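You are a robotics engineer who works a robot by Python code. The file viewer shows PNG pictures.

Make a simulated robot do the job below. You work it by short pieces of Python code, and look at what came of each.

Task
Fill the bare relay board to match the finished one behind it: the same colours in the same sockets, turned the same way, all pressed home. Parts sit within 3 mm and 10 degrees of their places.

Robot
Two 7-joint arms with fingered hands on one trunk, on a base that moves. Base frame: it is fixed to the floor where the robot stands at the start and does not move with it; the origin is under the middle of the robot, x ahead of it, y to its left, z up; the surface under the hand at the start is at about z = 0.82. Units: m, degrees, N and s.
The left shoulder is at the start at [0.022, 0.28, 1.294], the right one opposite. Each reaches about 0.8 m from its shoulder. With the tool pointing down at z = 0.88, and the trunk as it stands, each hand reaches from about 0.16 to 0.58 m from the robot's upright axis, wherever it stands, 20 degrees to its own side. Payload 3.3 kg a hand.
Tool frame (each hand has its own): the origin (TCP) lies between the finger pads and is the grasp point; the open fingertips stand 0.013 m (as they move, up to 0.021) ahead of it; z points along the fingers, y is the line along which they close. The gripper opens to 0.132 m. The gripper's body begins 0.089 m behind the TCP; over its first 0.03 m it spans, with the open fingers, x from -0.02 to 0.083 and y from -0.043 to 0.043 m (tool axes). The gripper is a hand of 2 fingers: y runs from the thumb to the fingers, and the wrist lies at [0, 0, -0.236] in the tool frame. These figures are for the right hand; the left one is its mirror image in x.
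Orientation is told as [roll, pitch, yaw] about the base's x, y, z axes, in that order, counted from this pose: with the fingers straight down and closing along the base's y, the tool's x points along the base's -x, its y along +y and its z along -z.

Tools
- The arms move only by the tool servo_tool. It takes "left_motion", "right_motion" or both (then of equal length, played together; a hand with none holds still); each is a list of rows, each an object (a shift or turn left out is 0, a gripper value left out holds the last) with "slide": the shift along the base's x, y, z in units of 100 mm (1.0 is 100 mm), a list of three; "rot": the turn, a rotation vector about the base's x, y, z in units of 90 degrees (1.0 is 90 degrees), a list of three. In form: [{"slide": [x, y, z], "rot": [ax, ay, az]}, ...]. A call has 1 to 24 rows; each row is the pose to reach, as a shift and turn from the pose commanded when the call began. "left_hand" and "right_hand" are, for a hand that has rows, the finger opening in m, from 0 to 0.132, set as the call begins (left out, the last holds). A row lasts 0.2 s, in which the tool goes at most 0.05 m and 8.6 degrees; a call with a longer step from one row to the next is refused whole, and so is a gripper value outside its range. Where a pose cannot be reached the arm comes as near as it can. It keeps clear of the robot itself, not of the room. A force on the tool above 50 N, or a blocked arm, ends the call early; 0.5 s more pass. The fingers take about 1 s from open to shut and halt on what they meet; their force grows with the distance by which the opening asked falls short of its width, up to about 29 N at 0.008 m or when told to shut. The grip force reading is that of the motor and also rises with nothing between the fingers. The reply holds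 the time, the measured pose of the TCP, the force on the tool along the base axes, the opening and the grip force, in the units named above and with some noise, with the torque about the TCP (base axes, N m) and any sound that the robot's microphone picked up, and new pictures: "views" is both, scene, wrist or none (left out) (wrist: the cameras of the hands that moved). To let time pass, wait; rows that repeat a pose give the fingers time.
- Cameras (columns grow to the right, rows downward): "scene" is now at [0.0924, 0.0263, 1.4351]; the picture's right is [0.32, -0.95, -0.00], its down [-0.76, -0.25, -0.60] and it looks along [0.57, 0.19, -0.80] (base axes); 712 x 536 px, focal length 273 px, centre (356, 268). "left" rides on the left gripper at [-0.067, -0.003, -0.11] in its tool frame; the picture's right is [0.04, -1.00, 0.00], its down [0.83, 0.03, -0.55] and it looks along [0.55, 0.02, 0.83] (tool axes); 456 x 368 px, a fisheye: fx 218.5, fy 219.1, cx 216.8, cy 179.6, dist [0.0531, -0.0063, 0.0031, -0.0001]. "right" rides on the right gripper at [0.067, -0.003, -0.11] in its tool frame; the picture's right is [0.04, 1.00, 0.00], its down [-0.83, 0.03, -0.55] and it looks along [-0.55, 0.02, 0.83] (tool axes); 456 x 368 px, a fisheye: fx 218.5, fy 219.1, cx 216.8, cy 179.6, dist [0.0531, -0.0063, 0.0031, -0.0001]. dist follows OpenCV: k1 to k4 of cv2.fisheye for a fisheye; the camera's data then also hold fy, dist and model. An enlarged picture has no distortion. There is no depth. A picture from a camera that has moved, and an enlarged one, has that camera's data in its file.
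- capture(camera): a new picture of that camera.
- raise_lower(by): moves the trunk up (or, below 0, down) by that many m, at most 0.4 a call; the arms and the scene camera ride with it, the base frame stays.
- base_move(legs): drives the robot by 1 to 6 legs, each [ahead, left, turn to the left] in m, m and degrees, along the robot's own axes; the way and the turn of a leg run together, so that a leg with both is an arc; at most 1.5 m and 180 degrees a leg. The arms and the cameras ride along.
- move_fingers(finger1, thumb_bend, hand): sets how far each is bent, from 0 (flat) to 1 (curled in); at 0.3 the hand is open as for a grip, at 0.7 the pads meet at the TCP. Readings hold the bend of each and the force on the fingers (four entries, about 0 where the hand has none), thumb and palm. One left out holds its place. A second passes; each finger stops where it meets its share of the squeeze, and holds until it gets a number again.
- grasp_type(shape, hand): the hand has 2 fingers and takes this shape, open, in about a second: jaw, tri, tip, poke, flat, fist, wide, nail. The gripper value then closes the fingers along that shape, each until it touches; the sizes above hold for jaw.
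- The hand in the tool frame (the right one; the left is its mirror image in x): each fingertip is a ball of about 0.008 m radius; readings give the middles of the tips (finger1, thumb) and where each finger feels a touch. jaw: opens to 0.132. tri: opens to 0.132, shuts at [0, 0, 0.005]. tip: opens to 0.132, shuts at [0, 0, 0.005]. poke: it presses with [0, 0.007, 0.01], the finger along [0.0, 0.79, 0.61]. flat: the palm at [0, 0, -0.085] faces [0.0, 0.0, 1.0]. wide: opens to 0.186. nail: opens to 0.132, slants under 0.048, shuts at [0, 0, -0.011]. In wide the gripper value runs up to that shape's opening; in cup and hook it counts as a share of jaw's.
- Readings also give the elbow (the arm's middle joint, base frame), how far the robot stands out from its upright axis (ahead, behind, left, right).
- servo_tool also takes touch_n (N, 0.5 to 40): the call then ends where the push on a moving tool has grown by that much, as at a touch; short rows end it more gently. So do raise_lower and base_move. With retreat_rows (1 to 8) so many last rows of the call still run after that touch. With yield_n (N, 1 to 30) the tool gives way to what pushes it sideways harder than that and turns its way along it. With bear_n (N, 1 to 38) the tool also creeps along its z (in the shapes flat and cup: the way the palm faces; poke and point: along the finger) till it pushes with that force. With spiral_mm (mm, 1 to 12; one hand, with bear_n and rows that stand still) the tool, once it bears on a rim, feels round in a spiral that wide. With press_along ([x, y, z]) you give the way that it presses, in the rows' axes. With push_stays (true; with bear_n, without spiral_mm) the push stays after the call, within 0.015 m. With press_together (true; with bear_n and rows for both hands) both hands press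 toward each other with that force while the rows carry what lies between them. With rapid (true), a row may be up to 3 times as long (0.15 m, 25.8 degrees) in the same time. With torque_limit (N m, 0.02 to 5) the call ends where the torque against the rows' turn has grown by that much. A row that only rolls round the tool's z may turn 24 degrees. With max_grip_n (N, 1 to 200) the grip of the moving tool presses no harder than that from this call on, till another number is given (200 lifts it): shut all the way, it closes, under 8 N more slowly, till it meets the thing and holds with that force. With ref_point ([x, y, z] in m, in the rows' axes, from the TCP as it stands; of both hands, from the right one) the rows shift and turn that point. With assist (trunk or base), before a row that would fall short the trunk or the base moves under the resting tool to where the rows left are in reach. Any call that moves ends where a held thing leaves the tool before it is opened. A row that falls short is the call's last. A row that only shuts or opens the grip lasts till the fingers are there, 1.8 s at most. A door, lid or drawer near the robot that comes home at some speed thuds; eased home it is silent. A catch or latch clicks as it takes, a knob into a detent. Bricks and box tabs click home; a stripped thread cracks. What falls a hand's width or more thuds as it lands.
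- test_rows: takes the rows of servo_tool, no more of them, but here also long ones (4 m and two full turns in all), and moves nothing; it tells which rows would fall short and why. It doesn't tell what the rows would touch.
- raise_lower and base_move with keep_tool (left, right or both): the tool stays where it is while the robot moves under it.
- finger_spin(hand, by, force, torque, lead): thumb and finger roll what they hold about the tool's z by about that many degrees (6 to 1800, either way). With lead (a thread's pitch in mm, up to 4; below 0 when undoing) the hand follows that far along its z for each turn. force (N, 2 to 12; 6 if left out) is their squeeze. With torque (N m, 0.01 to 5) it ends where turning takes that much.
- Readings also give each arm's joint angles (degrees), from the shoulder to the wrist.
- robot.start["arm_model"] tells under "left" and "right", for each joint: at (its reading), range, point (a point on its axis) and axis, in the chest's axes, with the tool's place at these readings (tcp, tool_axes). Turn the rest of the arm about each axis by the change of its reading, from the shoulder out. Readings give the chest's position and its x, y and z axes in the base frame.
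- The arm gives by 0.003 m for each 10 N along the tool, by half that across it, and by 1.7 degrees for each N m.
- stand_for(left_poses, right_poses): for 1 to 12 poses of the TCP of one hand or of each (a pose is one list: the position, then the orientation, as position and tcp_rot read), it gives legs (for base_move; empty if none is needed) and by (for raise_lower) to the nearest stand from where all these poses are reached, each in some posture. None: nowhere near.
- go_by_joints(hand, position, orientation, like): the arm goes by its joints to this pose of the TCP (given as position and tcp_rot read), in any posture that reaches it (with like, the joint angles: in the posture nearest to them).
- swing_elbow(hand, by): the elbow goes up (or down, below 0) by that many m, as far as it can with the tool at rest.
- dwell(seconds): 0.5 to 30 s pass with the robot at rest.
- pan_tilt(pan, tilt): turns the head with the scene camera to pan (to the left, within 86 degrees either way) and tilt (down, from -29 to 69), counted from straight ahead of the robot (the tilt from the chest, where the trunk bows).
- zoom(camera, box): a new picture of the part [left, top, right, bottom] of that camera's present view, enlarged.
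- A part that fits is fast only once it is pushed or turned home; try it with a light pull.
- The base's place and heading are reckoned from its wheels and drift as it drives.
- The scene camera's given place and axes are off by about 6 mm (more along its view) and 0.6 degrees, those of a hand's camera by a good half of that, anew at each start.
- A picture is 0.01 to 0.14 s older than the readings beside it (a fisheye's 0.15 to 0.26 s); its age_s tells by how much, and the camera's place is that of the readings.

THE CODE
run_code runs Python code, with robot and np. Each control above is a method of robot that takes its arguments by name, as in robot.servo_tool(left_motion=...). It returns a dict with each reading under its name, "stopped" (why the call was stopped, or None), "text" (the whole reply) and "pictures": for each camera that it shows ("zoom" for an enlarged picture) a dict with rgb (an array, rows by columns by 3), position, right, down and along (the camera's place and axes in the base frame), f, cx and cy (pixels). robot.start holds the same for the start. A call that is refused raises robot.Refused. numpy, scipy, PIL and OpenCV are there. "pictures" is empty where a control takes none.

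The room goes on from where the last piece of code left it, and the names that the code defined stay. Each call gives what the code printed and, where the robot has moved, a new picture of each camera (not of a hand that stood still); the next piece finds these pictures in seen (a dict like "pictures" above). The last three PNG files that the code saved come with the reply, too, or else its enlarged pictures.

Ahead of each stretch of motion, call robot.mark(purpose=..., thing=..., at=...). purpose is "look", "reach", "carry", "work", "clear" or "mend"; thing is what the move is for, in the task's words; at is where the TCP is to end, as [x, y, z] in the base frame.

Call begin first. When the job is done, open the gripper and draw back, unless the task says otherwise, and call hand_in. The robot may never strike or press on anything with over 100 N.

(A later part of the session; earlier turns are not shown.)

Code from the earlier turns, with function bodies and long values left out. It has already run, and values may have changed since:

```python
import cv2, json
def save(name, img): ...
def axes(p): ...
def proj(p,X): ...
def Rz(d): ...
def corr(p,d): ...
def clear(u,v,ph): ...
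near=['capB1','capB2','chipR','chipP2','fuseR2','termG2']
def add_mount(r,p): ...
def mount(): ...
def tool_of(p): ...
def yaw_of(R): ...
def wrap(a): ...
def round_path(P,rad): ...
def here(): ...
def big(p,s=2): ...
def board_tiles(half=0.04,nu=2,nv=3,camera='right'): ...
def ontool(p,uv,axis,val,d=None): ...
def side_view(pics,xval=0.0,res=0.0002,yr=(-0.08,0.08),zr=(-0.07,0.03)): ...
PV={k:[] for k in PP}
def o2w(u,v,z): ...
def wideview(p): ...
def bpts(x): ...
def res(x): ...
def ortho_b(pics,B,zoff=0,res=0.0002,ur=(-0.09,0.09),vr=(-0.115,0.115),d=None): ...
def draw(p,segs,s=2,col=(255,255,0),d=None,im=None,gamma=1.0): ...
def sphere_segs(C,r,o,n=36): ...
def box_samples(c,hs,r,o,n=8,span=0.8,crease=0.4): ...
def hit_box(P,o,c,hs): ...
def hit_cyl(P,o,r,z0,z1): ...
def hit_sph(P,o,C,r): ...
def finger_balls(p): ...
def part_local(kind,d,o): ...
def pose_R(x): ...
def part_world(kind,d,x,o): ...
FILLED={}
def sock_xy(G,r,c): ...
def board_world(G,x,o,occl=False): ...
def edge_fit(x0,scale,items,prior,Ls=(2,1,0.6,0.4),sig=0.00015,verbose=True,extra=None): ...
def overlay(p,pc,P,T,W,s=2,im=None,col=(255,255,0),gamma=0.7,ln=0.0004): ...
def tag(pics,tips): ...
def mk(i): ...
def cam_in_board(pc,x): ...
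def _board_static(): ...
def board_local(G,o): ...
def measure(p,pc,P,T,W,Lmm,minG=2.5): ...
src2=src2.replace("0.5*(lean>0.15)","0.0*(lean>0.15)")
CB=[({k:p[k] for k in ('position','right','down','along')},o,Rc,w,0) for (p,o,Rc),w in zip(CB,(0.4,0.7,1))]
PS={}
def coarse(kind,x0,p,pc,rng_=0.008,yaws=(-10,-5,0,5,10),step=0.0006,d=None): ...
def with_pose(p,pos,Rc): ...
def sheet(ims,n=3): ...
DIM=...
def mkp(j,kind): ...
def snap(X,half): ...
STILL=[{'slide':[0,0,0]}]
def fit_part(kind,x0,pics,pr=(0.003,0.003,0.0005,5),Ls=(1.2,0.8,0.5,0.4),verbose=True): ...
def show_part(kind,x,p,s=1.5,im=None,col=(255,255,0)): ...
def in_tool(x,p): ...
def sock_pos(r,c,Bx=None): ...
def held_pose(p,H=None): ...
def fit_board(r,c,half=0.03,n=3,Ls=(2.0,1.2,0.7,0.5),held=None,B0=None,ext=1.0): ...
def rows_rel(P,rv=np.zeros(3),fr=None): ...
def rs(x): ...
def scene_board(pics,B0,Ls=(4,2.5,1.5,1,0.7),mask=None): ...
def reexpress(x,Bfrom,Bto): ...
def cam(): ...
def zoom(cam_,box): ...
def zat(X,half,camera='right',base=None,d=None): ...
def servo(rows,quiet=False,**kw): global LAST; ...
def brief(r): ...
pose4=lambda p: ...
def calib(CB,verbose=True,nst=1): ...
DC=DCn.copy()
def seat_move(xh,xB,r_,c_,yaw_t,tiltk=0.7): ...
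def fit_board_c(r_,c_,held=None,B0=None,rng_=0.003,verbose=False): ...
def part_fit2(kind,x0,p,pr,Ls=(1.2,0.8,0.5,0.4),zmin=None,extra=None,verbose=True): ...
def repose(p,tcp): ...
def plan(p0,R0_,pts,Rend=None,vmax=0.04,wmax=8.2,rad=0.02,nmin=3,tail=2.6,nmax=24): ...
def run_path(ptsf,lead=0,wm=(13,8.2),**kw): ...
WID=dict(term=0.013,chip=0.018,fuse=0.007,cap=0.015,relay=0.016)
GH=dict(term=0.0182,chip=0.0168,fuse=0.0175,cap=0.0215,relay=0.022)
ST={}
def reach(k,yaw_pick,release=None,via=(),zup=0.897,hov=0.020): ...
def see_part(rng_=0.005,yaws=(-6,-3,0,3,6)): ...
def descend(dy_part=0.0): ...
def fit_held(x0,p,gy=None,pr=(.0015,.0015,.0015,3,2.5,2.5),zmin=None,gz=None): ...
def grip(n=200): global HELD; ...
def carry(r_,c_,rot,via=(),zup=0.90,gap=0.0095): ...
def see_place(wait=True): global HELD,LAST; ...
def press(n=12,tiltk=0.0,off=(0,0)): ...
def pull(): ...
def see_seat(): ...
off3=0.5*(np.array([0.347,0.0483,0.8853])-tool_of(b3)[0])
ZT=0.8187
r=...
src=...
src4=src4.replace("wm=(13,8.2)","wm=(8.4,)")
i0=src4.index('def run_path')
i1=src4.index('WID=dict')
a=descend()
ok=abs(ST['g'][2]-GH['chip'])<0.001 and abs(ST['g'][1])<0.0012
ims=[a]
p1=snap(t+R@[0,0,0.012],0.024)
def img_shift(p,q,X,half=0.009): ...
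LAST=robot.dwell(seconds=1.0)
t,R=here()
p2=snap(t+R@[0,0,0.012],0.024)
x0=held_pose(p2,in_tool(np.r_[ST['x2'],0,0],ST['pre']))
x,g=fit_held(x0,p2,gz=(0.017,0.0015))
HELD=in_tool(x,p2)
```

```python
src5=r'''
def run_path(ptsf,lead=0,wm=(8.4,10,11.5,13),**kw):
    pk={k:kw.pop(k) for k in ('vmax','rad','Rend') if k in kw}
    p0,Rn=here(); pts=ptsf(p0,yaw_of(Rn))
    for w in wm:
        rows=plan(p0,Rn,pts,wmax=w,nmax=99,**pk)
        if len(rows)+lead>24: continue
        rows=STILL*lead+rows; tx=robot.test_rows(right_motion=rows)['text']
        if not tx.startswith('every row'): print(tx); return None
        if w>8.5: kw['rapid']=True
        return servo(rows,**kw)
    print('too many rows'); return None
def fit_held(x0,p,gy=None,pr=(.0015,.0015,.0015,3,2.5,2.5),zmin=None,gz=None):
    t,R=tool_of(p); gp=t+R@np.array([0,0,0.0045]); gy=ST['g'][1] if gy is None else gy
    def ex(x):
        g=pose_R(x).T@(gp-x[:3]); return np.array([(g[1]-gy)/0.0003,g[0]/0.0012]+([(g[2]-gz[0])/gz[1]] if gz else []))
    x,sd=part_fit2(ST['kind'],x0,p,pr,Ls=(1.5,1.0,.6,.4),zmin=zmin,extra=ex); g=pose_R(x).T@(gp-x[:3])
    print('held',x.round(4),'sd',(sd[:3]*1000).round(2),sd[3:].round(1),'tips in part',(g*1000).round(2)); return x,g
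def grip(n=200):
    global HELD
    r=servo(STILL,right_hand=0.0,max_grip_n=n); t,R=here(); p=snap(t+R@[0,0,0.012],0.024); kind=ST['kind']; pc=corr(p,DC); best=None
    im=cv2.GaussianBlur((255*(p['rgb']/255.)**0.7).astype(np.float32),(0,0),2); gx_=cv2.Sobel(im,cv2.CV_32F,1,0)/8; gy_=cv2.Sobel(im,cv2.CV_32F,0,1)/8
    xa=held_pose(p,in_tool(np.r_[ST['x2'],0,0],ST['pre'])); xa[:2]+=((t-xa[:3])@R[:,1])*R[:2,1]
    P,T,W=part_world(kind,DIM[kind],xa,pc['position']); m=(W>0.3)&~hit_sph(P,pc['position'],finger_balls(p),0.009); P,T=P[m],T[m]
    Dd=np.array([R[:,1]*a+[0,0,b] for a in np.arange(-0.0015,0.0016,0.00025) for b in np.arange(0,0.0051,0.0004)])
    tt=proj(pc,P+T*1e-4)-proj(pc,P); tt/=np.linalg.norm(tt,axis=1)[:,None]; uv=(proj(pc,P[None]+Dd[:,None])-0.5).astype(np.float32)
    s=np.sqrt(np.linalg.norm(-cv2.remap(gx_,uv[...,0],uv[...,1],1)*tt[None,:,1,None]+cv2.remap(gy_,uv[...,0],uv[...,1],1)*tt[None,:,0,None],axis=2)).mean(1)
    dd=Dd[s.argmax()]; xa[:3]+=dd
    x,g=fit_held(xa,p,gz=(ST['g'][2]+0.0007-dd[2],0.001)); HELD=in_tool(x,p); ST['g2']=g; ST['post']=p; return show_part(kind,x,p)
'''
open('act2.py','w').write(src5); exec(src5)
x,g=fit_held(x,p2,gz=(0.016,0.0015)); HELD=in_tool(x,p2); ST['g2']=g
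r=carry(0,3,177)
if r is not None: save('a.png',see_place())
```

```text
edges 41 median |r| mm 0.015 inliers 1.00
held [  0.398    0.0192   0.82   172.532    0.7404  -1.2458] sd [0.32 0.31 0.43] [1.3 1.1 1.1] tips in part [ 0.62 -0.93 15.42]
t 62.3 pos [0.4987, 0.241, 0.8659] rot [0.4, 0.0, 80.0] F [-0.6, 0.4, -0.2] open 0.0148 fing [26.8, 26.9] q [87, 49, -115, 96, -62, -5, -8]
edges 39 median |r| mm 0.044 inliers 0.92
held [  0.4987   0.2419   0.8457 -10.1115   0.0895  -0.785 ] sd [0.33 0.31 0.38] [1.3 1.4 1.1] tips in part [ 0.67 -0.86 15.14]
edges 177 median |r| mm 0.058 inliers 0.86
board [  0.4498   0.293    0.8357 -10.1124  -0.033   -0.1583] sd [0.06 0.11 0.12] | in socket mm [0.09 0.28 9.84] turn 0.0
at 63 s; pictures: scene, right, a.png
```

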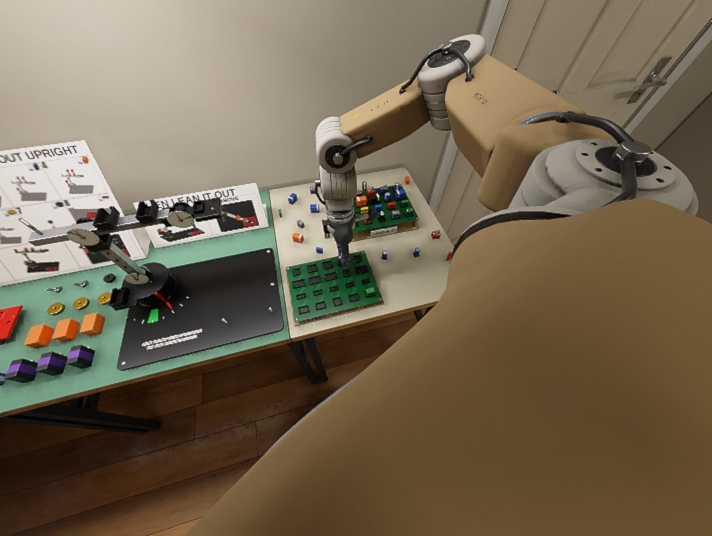

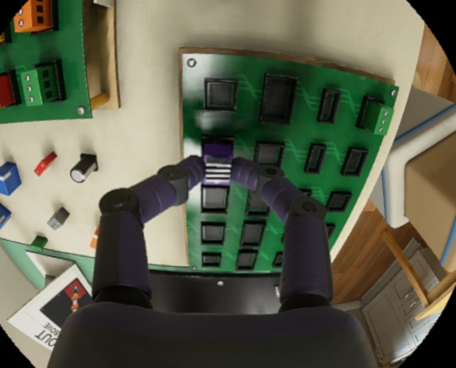

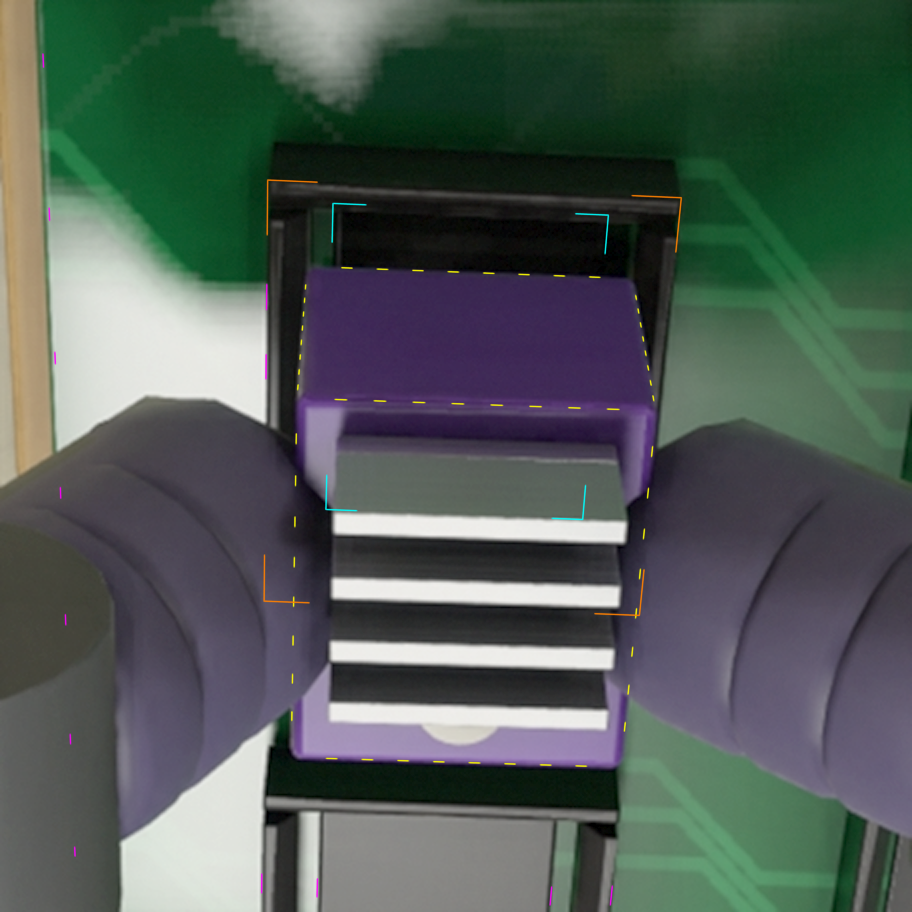

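```python
fz=zoom('right',[0,0,130,130]); 
r=press()
if 'snap' in r['text']: r=pull()
save('a.png',sheet([see_seat(),big(fz,1.5)],2))
```

```text
move mm [-0.13 -0.26 -9.84] turn [-0.  0. -0.]
t 65.6 pos [0.4989, 0.2407, 0.8547] rot [0.4, 0.0, 80.0] F [0.5, 1.1, 3.7] open 0.015 fing [28.5, 29.1] q [85, 48, -115, 95, -61, -5, -9]
   > heard: snap
   > stopped in row 11 (right hand): the force on the tool changed by as much as was asked; the commanded pose now lies on the row's line, as far along as the tool got
t 66.5 pos [0.4991, 0.2394, 0.8568] rot [0.3, 0.0, 79.9] F [3.0, 0.6, -3.6] open 0.0149 fing [26.0, 28.8] q [85, 49, -115, 95, -61, -5, -9]
edges 172 median |r| mm 0.078 inliers 0.84
by the grip, in socket mm [-0.12  0.02 -0.19] tips [[-0.0001, 0.0137, 0.0036], [0.0002, -0.014, 0.004]]
at 67 s; pictures: scene, right, a.png
```

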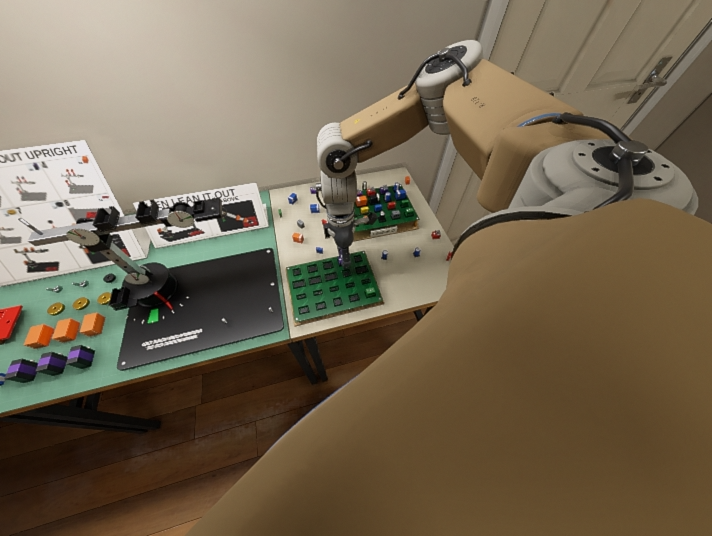

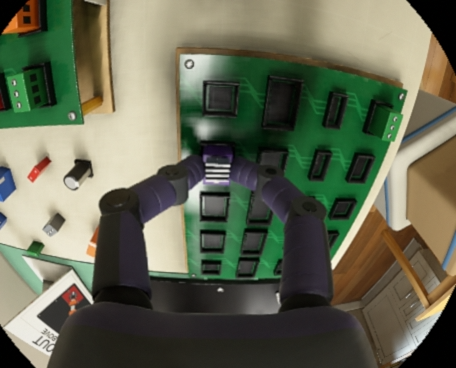

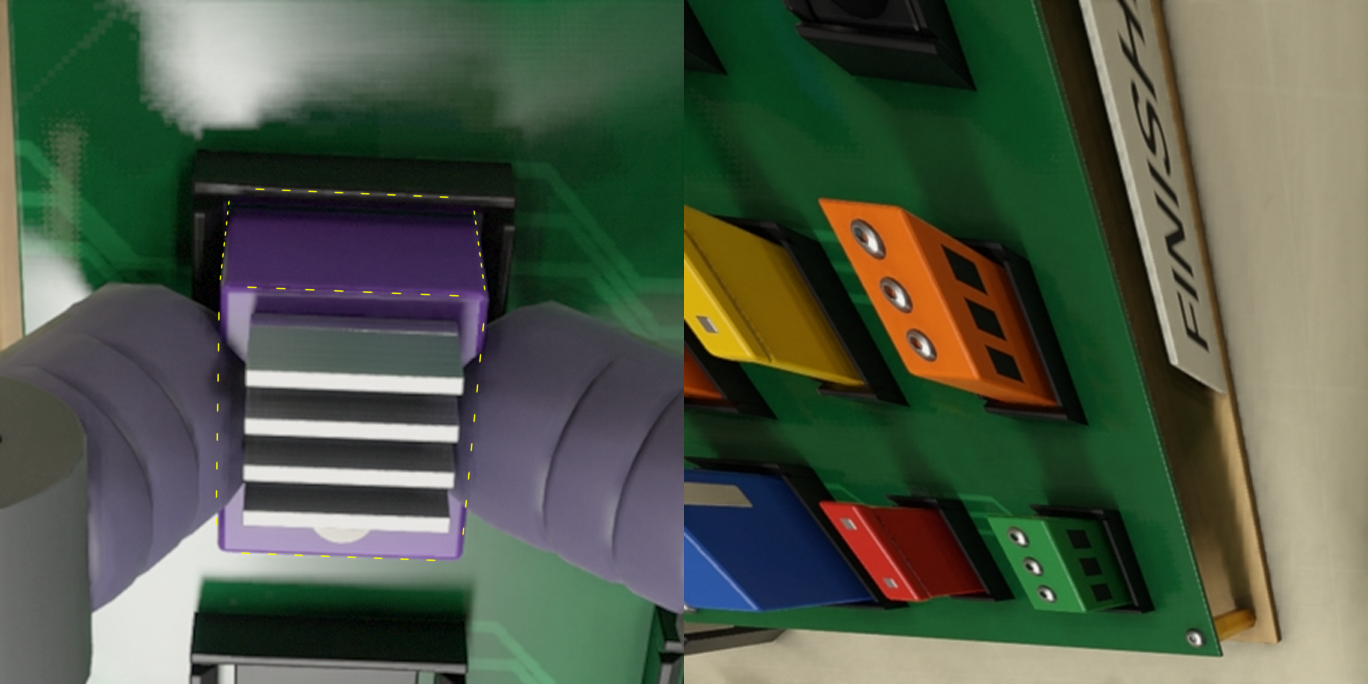

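```python
def pull(f=1.8):
    up=(max(0,LAST['right_ft_force'][2])+f)*0.00036
    return servo(rows_rel([[0,0,up]]*3))
def done(): FILLED[ST['rc']]=ST['k']
done()
r=reach('chipR',PS['chipR'][3]+90,release=0.023)
ims=[see_part()]
save('a.png',sheet(ims,2))
```

```text
t 71.2 pos [0.4774, -0.0548, 0.876] rot [0.1, -0.1, 70.5] F [-0.1, -0.1, 0.1] open 0.0215 fing [0.0, 0.0] q [87, 90, -115, 84, -61, 2, -51]
edges 55 median |r| mm 0.076 inliers 0.96
part [  0.4767  -0.0519   0.8179 -19.0852] sd [0.11 0.27 0.6 ] 0.62 moved [-0.9  1.8 -0.8]
at 71 s; pictures: scene, right, a.png
```

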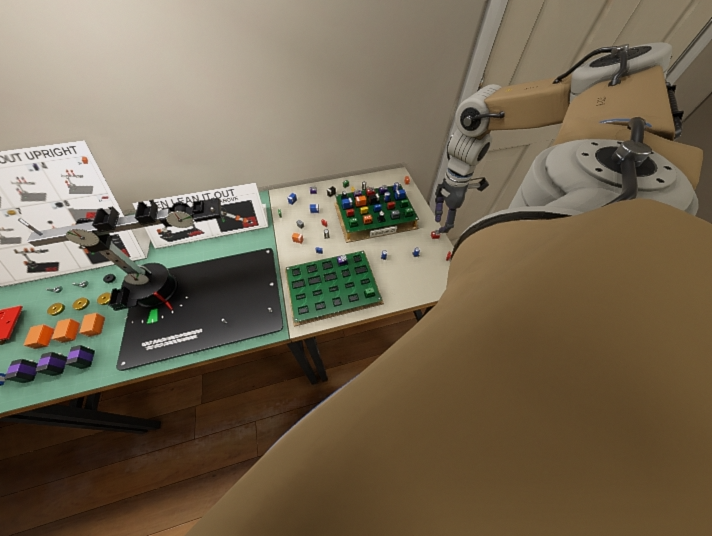

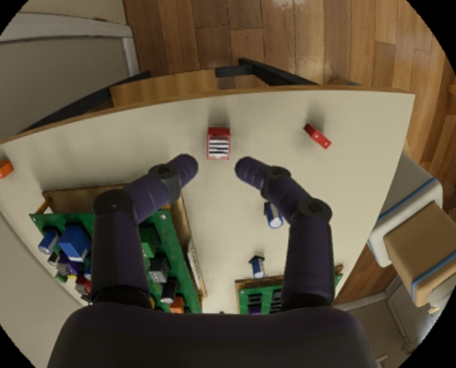

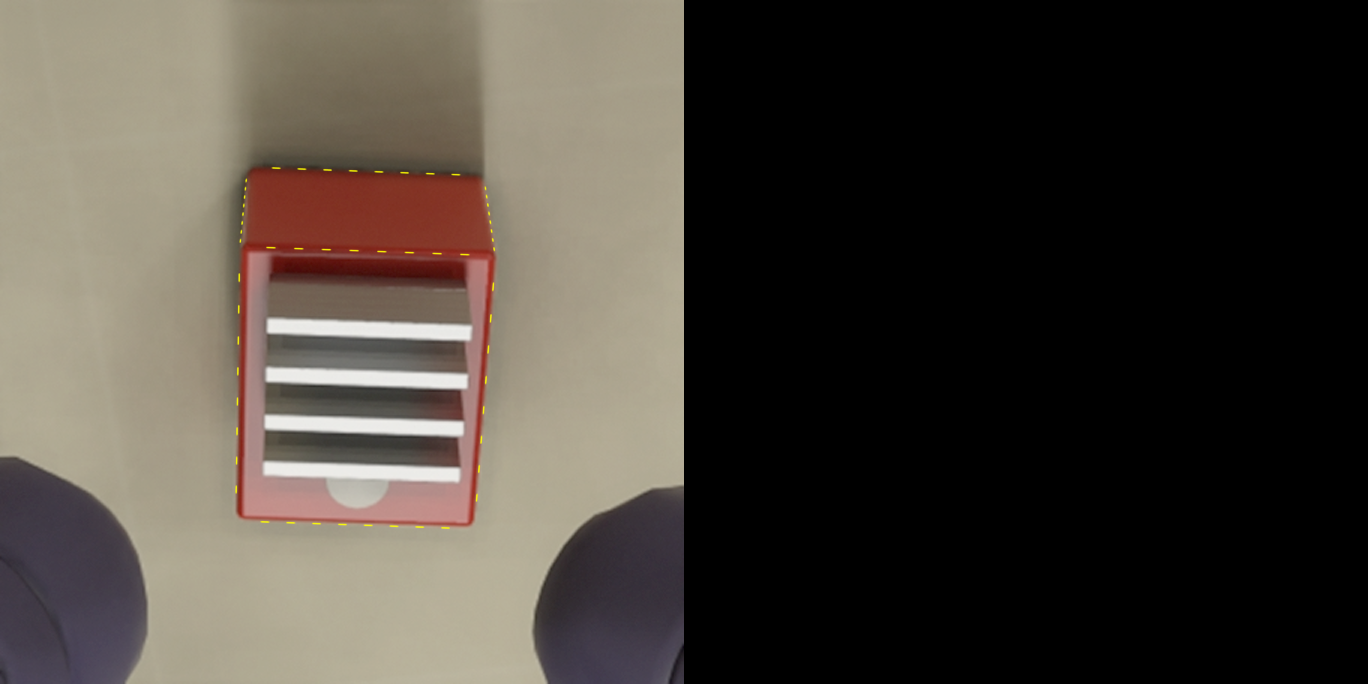

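```python
ZT=0.8183; GH['chip']=0.0163
def pick(zt=0.001,yt=0.0015):
    ims=[descend()]; g=ST['g']; ok=abs(g[2]-GH[ST['kind']])<zt and abs(g[1])<yt and abs(g[0])<0.002
    if ok: ims.append(grip()); ok=WID[ST['kind']]-0.007<LAST['right_opening']<WID[ST['kind']]+0.001 and LAST['right_finger forces'][0]>15
    save('a.png',sheet(ims,2)); print('pick ok',ok); return ok
if pick():
    if carry(0,2,9) is not None: save('b.png',see_place())
```

```text
t 72.5 pos [0.4768, -0.0516, 0.8395] rot [-0.1, 0.1, 71.0] F [-0.6, 0.5, -0.2] open 0.0259 fing [0.0, 0.0] q [80, 85, -118, 81, -51, 4, -48]
edges 53 median |r| mm 0.036 inliers 0.96
tips in part mm [ 0.32  0.08 16.6 ] yaw off 0.33 table 0.818
t 73.8 pos [0.4767, -0.0515, 0.8395] rot [-0.2, 0.1, 71.0] F [0.1, -1.1, 0.0] open 0.0133 fing [28.6, 28.5] q [80, 85, -118, 81, -51, 4, -48]
edges 40 median |r| mm 0.094 inliers 0.95
held [  0.4765  -0.0516   0.8191 -17.9663  -0.4843  -1.2198] sd [0.34 0.34 0.44] [1.4 1.3 1.2] tips in part [-0.09  0.12 16.19]
pick ok True
t 77.4 pos [0.5068, 0.2832, 0.8657] rot [0.2, -0.1, 79.1] F [0.7, 0.0, -0.6] open 0.0133 fing [27.8, 27.7] q [84, 42, -109, 91, -66, -5, -5]
edges 43 median |r| mm 0.064 inliers 0.95
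held [  0.507    0.2823   0.8465 -10.7137  -1.0016  -1.3552] sd [0.33 0.32 0.39] [1.3 1.3 1.1] tips in part [-0.15  0.05 15.76]
edges 244 median |r| mm 0.056 inliers 0.93
board [  0.4499   0.2922   0.8357 -10.3194  -0.0372  -0.1221] sd [0.05 0.07 0.09] | in socket mm [ 0.96  0.53 10.66] turn -0.39
at 78 s; pictures: scene, right, a.png, b.png
```

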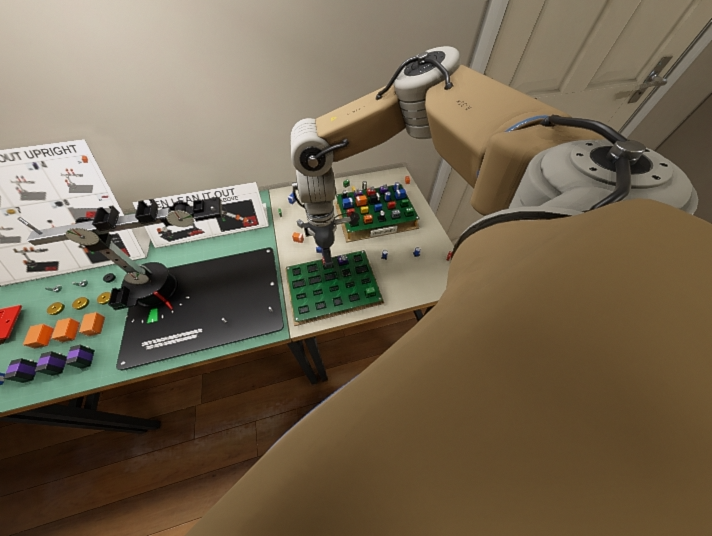

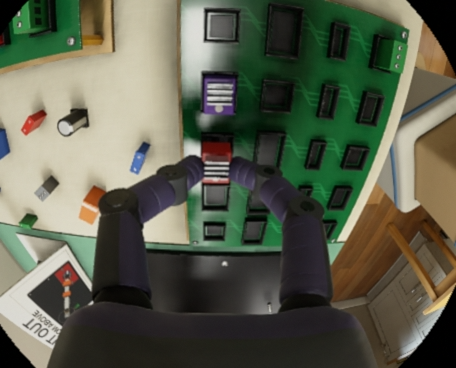

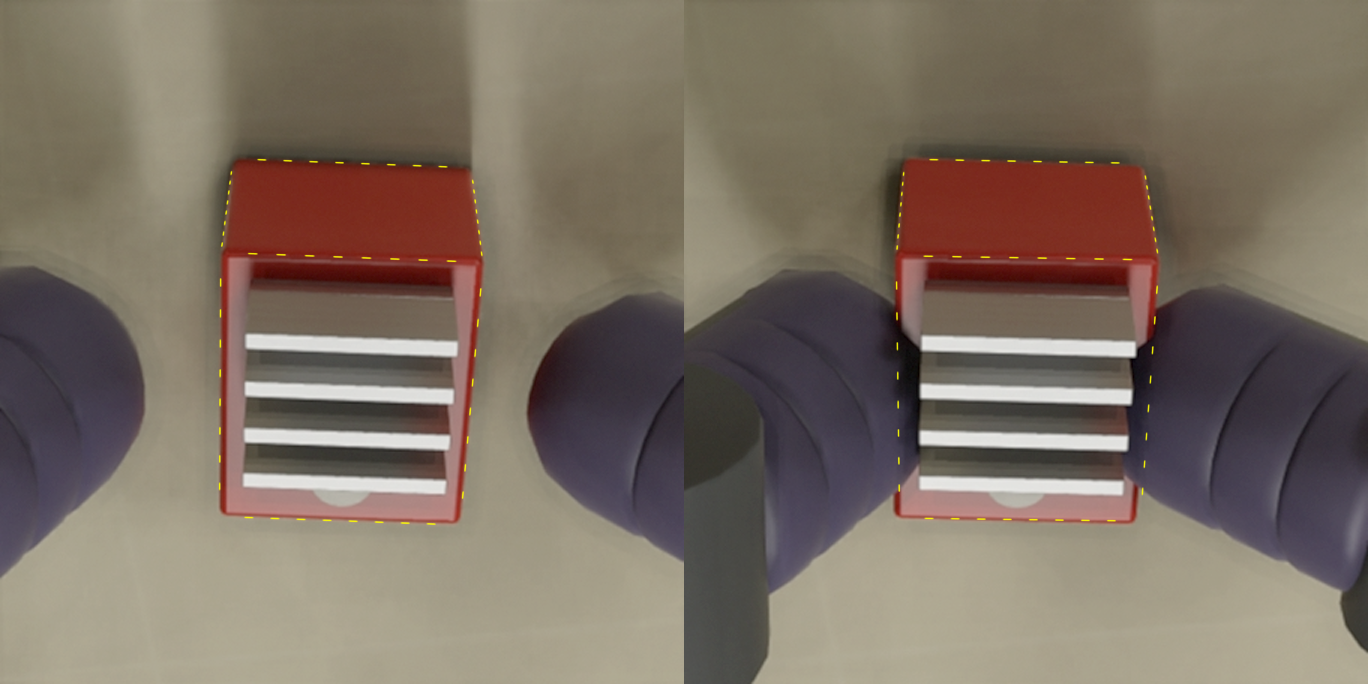

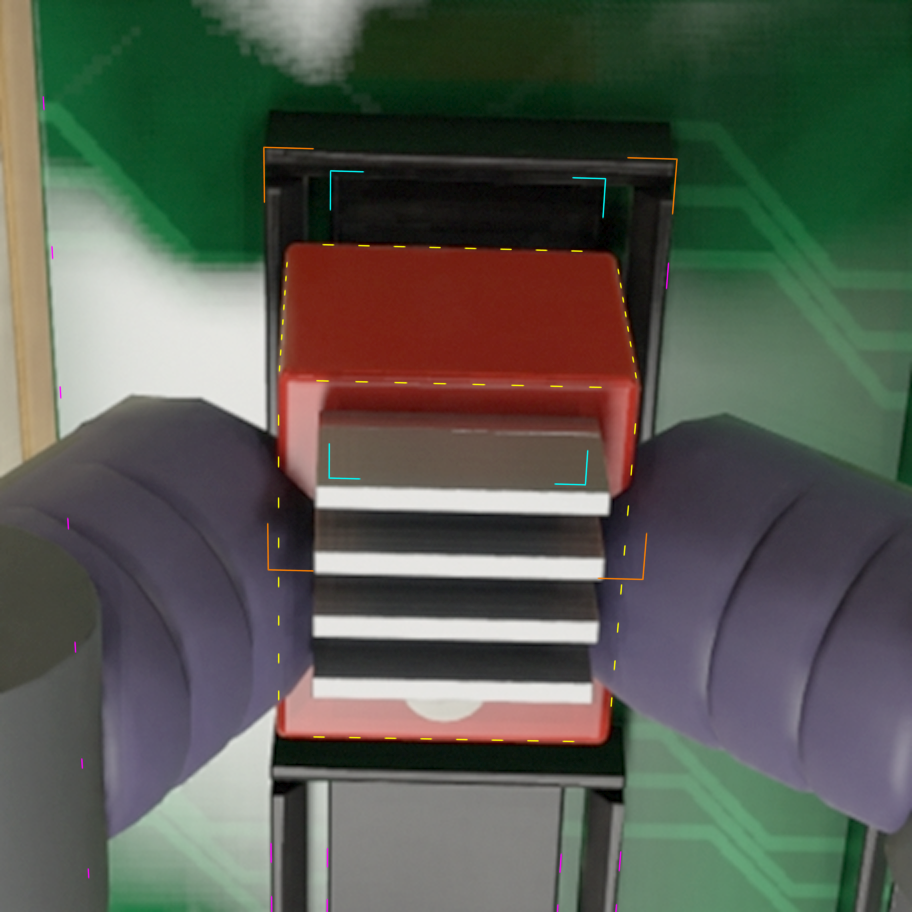

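```python
def seat(**kw):
    r=press(**kw); ok='snap' in r['text'] and 'pop' not in r['text']
    if ok: r=pull(); ok='pop' not in r['text']
    save('c.png',see_seat()); print('seated',ok)
    if ok: done()
    return ok
seat()
```

```text
move mm [ -1.05  -0.35 -10.66] turn [0.   0.   0.39]
t 80.8 pos [0.5065, 0.2824, 0.8546] rot [0.1, -0.2, 79.0] F [-0.3, 0.3, 3.0] open 0.0134 fing [29.3, 29.4] q [82, 42, -109, 90, -65, -5, -6]
   > heard: snap
   > stopped in row 11 (right hand): the force on the tool changed by as much as was asked; the commanded pose now lies on the row's line, as far along as the tool got
t 82.0 pos [0.5064, 0.2823, 0.8549] rot [0.1, -0.2, 79.0] F [0.4, 1.0, -0.7] open 0.0131 fing [28.5, 28.5] q [82, 42, -109, 90, -65, -5, -6]
edges 252 median |r| mm 0.056 inliers 0.92
by the grip, in socket mm [-0.04  0.2  -0.56] tips [[0.0001, 0.0133, 0.005], [0.0009, -0.0138, 0.0048]]
seated True
at 82 s; pictures: scene, right, c.png
```

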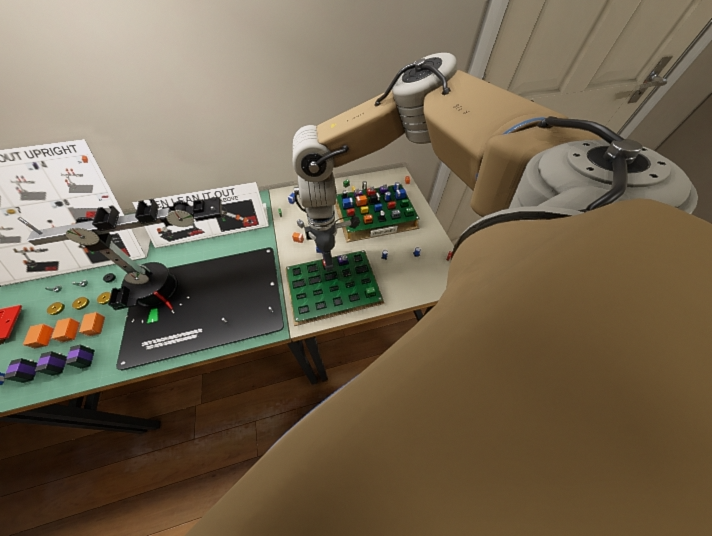

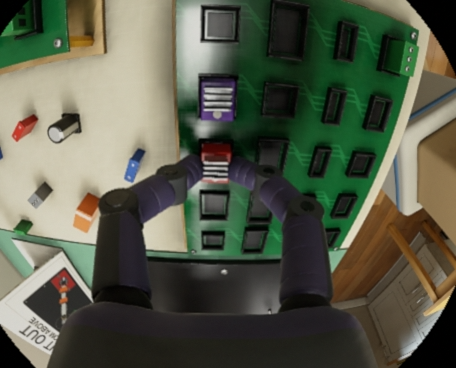

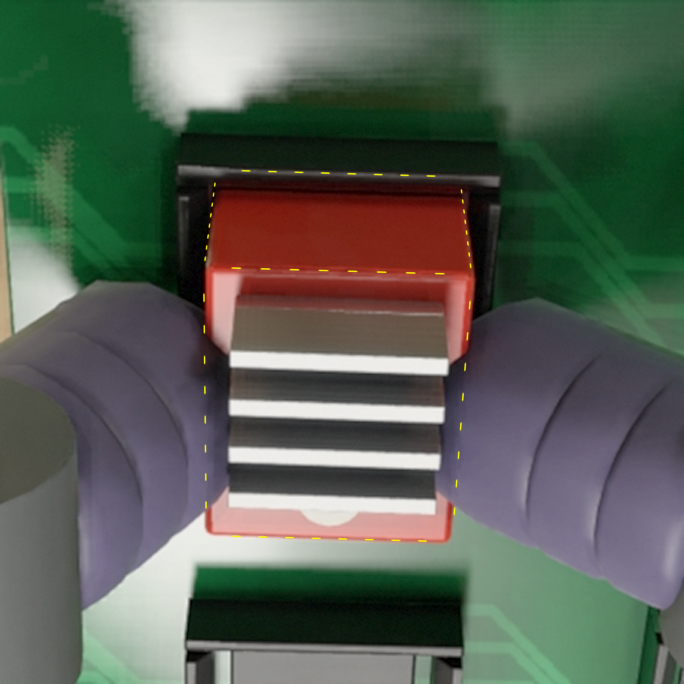

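```python
def pull(f=3.0):
    up=(max(0,LAST['right_ft_force'][2])+f)*0.00036
    return servo(rows_rel([[0,0,up]]*3))
r=reach('fuseR2',PS['fuseR2'][3]+90,release=0.023)
if r is not None: save('b.png',see_part())
```

```text
t 87.2 pos [0.3939, -0.0391, 0.8746] rot [-0.4, 0.1, 132.2] F [0.7, 0.8, 0.0] open 0.023 fing [0.0, 0.1] q [85, 104, -114, 107, -61, -7, -107]
edges 54 median |r| mm 0.130 inliers 0.91
part [ 0.3938 -0.0371  0.8183 42.2485] sd [0.26 0.27 0.69] 0.81 moved [-1.2  2.3 -0.4]
at 87 s; pictures: scene, right, b.png
```

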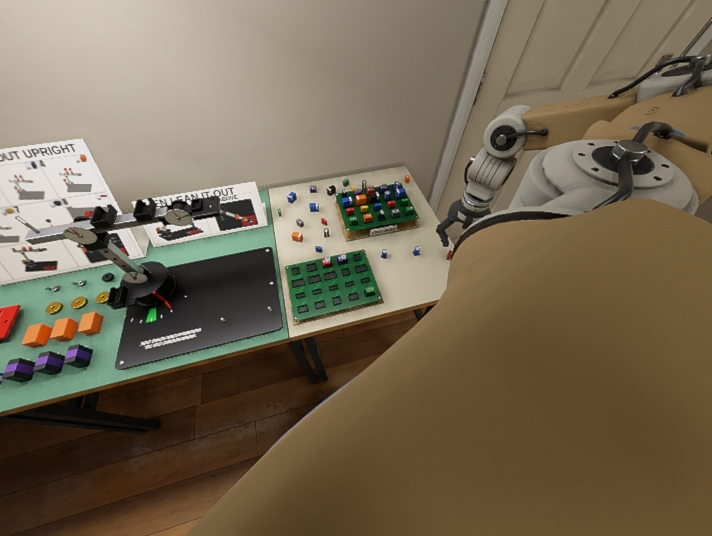

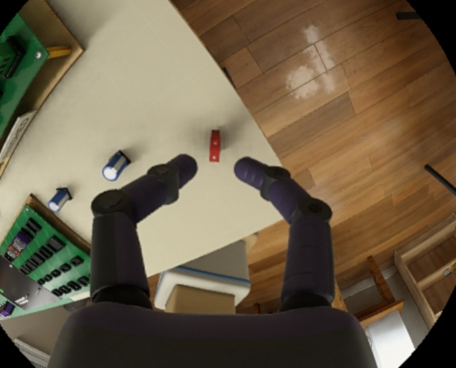

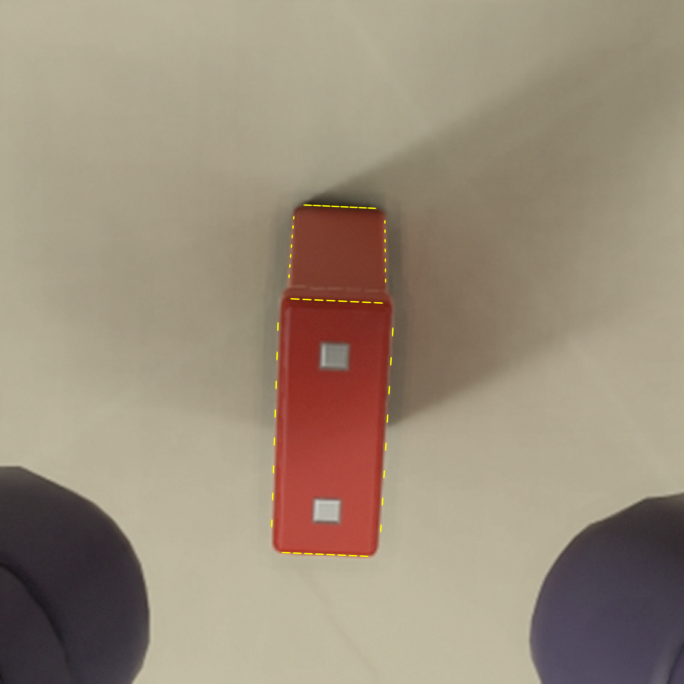

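```python
src=src.replace("e,hc=d[3],0.0022","e,hc=d[3],0.0022; ey=d[4] if len(d)>4 else e").replace("np.array([wx/2+e+0.0003,wy/2+e+0.0003,hc/2])","np.array([wx/2+e+0.0003,wy/2+ey+0.0003,hc/2])").replace("[wx/2+e,wy/2+e,hc/2],0.0004,o)","[wx/2+e,wy/2+ey,hc/2],0.0006,o)")
i0=src.index('def part_local'); i1=src.index('def pose_R'); exec(src[i0:i1])
def fit_dims(kind,d0,x0,pics,prd):
    n=len(d0); m=len(pics)
    items=[([p],lambda x,p:corr(p,DC),(lambda j:lambda x,o,occl:part_world(kind,x[:n],x[n+4*j:n+4*j+4],o))(j)) for j,p in enumerate(pics)]
    x,sd,M=edge_fit(np.r_[d0,np.ravel(x0)],[.001]*n+[.001,.001,.001,2]*m,items,list(prd)+[.002,.002,.0005,3]*m,Ls=(0.8,0.6,.4)); print((x[:n]*1000).round(2),(sd[:n]*1000).round(2),x[n:]); return list(x[:n]),x[n:].reshape(m,4)
p1=dict(PV['fuseR2'][1]); p1['position']=p1['position']+off3
d,xx=fit_dims('fuse',[0.0069,0.019,0.020,0.0004,0.0004],[ST['x'],PS['fuseR2']],[ST['hov'],p1],[.0003,.0002,.0003,.0003,.0003]); DIM['fuse']=d; ST['x']=xx[0]
GH['fuse']=0.0178
if pick():
    if carry(2,3,-52) is not None: save('b.png',see_place())
```

```text
edges 101 median |r| mm 0.054 inliers 0.96
[ 6.71 19.1  20.1   0.48  0.59] [0.14 0.18 0.21 0.11 0.17] [ 0.394  -0.0373  0.8184 42.1999  0.3949 -0.0396  0.8186 41.7863]
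t 88.5 pos [0.3955, -0.0369, 0.8399] rot [0.1, -0.1, 132.3] F [0.4, 1.1, -0.7] open 0.0157 fing [0.0, 0.1] q [82, 99, -120, 103, -51, -7, -106]
edges 57 median |r| mm 0.066 inliers 0.89
tips in part mm [ 0.74  0.32 17.91] yaw off -0.4 table 0.8164
t 89.7 pos [0.3954, -0.037, 0.84] rot [0.1, 0.0, 132.2] F [-0.2, -0.1, 0.4] open 0.0051 fing [26.1, 26.0] q [82, 99, -120, 103, -51, -7, -106]
edges 37 median |r| mm 0.051 inliers 0.89
held [ 0.3942 -0.0379  0.8212 41.2548  2.1991 -1.8765] sd [0.32 0.3  0.43] [2.  1.  0.9] tips in part [ 1.42  0.32 13.83]
pick ok True
t 93.2 pos [0.4245, 0.254, 0.8643] rot [0.3, 0.1, 81.0] F [-0.5, -0.6, -0.8] open 0.0047 fing [26.0, 26.2] q [84, 50, -112, 115, -66, -14, 6]
edges 37 median |r| mm 0.047 inliers 0.84
held [  0.4237   0.2544   0.8468 -10.5965   2.0524  -2.3403] sd [0.3  0.27 0.39] [1.9 1.1 0.9] tips in part [ 1.18  0.26 13.64]
edges 161 median |r| mm 0.058 inliers 0.95
board [  0.4503   0.2917   0.8358 -10.1759  -0.0205  -0.0118] sd [0.06 0.09 0.11] | in socket mm [-0.65  0.57 10.98] turn -0.42
at 94 s; pictures: scene, right, a.png, b.png
```

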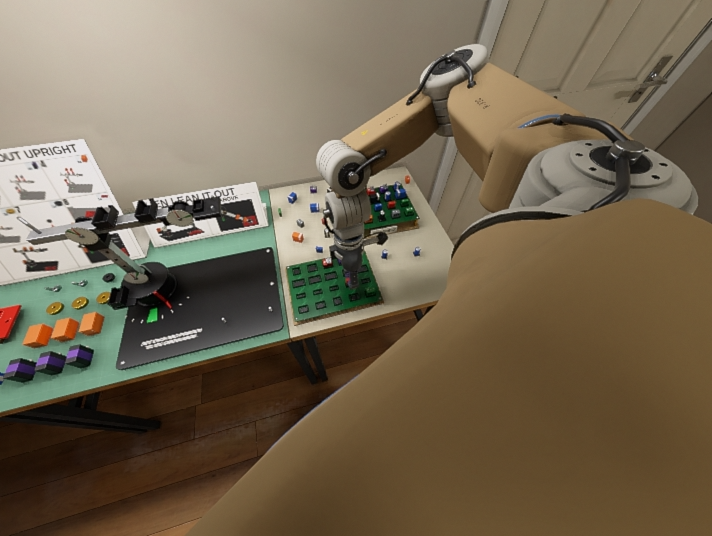

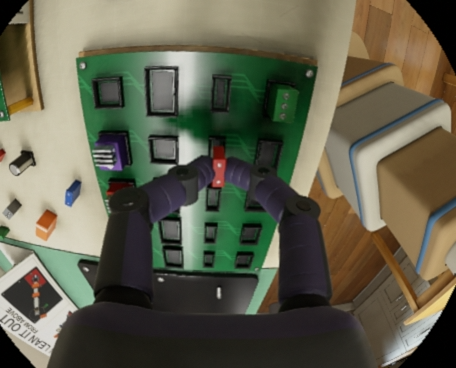

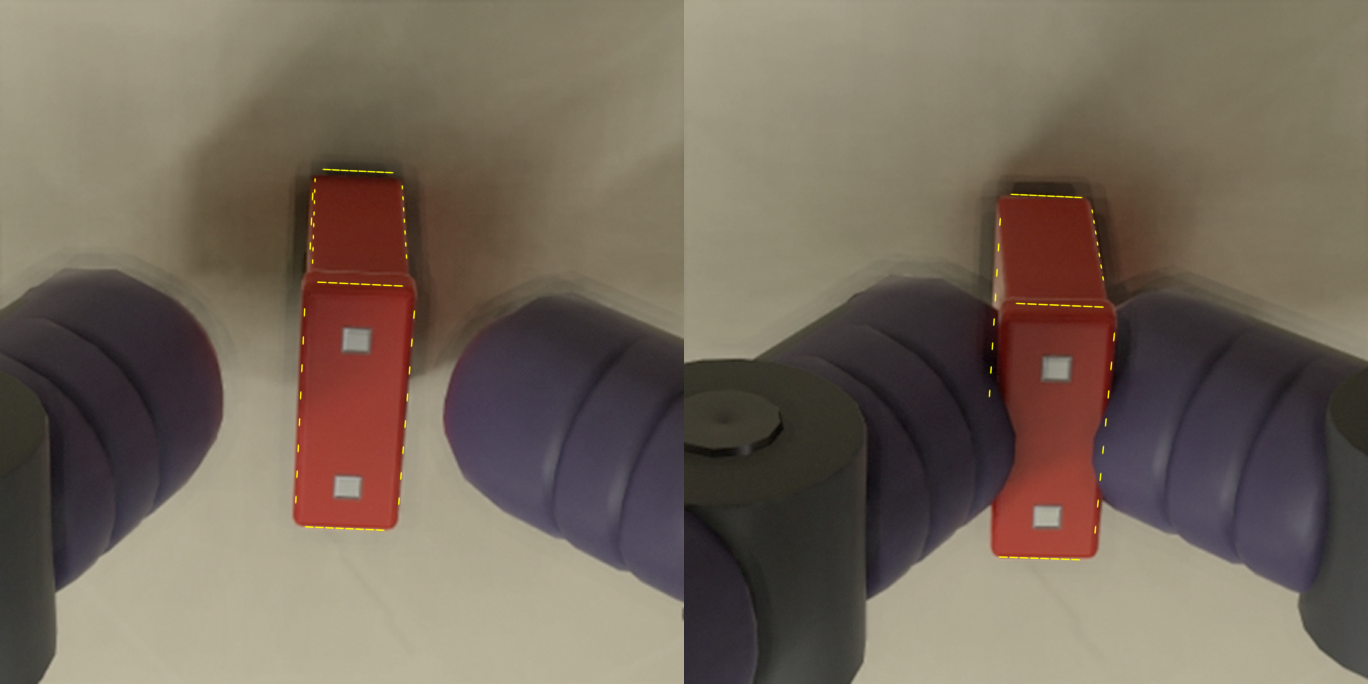

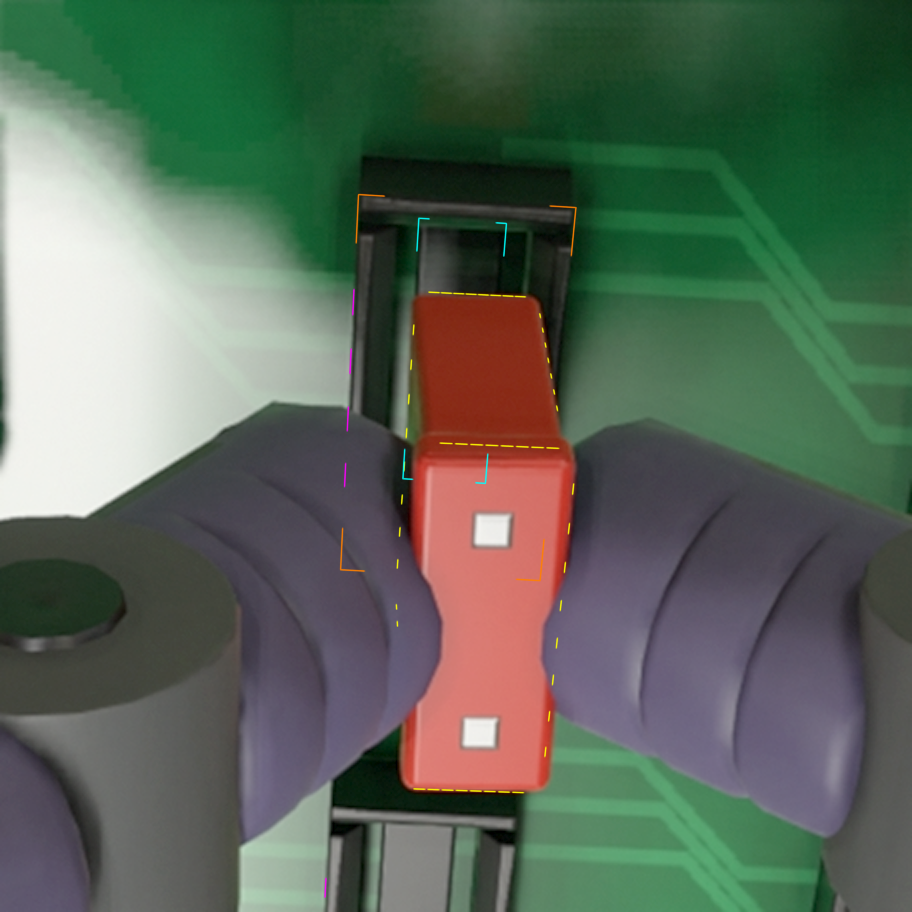

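```python
src6=r'''
_part_local0=part_local
ONTABLE=[False]
def rect_samples(cx,cy,hx,hy,z,n=3):
    P=[];T=[]
    for f in np.linspace(-0.5,0.5,n):
        for s in (1,-1): P+=[[cx+f*hx,cy+s*hy,z],[cx+s*hx,cy+f*hy,z]]; T+=[[1,0,0],[0,1,0]]
    return np.array(P,float),np.array(T,float)
def part_local(kind,d,o):
    P,T,W=_part_local0(kind,d,o)
    if kind=='fuse':
        W=np.where(np.isclose(W,0.4),0,W)
        if len(d)>5:
            for s in (1,-1):
                P2,T2=rect_samples(0,s*d[5],d[6],d[6],d[2]+0.0001); P=np.vstack([P,P2]); T=np.vstack([T,T2]); W=np.r_[W,np.full(len(P2),0.7)]
    if ONTABLE[0]:
        low=(P[:,2]<0.0009)&(np.abs(T[:,2])<0.5)
        if ONTABLE[0]=='colour' and kind!='cap': T=T*np.where(low,3,1)[:,None]
        else: W=W*np.where(low,0.35,1)
    return P,T,W
'''
exec(src[src.index('def part_local'):src.index('def pose_R')]); exec(src6)
i0=src2.index('def measure'); m=src2[i0:]
m=m.replace("mode=np.linalg.norm(T,axis=1)>1.5;","nT=np.linalg.norm(T,axis=1); mode=(nT>1.5)&(nT<2.5); chrom=nT>2.5;")
m=m.replace("    gw=g*np.exp","    ch=400*(prof+8)/(prof+8).sum(2,keepdims=True); g=np.where(chrom[idx,None],np.linalg.norm(np.gradient(ch,axis=1),axis=2)*2,g)\n    gw=g*np.exp")
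exec(m); open('vis4.py','w').write(src6+m)
ONTABLE[0]='colour'
d,xx=fit_dims('fuse',DIM['fuse']+[0.0057,0.00095],[ST['x'],ST['x2']+[0,0,0.0005,0],PS['fuseR2']],[ST['hov'],ST['pre'],p1],[.0003,.0002,.0002,.0003,.0003,.001,.0003]); DIM['fuse']=d
ims=[show_part('fuse',xx[0],ST['hov']),show_part('fuse',xx[1],ST['pre'])]
ONTABLE[0]=False
ST['x2']=xx[1]; t,R=tool_of(ST['pre']); ST['g']=Rz(xx[1][3]).T@(t+R@[0,0,0.0052]-xx[1][:3]); print(ST['g']*1000)
def fit_held(x0,p,gy=None,pr=(.0015,.0015,.0015,3,2.5,2.5),zmin=None,gz=None,piv=0.6):
    t,R=tool_of(p); gp=t+R@np.array([0,0,0.0045]); gy=ST['g'][1] if gy is None else gy
    tx0=held_pose(p,in_tool(np.r_[ST['x2'],0,0],ST['pre']))[4]
    def ex(x):
        g=pose_R(x).T@(gp-x[:3]); return np.array([(g[1]-gy)/0.0003,g[0]/0.0012,(x[4]-tx0)/piv]+([(g[2]-gz[0])/gz[1]] if gz else []))
    x,sd=part_fit2(ST['kind'],x0,p,pr,Ls=(1.2,0.8,.6,.4),zmin=zmin,extra=ex); g=pose_R(x).T@(gp-x[:3])
    print('held',x.round(4),'sd',(sd[:3]*1000).round(2),sd[3:].round(1),'tips in part',(g*1000).round(2)); return x,g
ST['g2']=np.array([0,0,ST['g'][2]+0.0007-0.0038]); CB.pop()
save('a.png',sheet(ims,2)); save('b.png',see_place(wait=False))
```

```text
edges 203 median |r| mm 0.057 inliers 0.98
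[ 6.68 19.02 20.    0.5   0.46  6.01  0.94] [0.13 0.17 0.16 0.09 0.16 0.12 0.07] [ 0.3938 -0.0371  0.8186 42.1618  0.3948 -0.038   0.8167 41.651   0.3951 -0.0398  0.8186 42.0263]
[ 0.7462  0.2512 17.6027]
edges 52 median |r| mm 0.065 inliers 0.96
held [  0.4236   0.2542   0.8468 -10.5315   0.2067  -2.539 ] sd [0.25 0.23 0.38] [1.2 0.5 0.8] tips in part [ 1.22  0.01 13.7 ]
edges 167 median |r| mm 0.057 inliers 0.95
board [  0.4503   0.2917   0.8358 -10.1753  -0.0234  -0.0063] sd [0.06 0.09 0.11] | in socket mm [-0.65  0.38 10.92] turn -0.36
at 94 s; pictures: a.png, b.png
```

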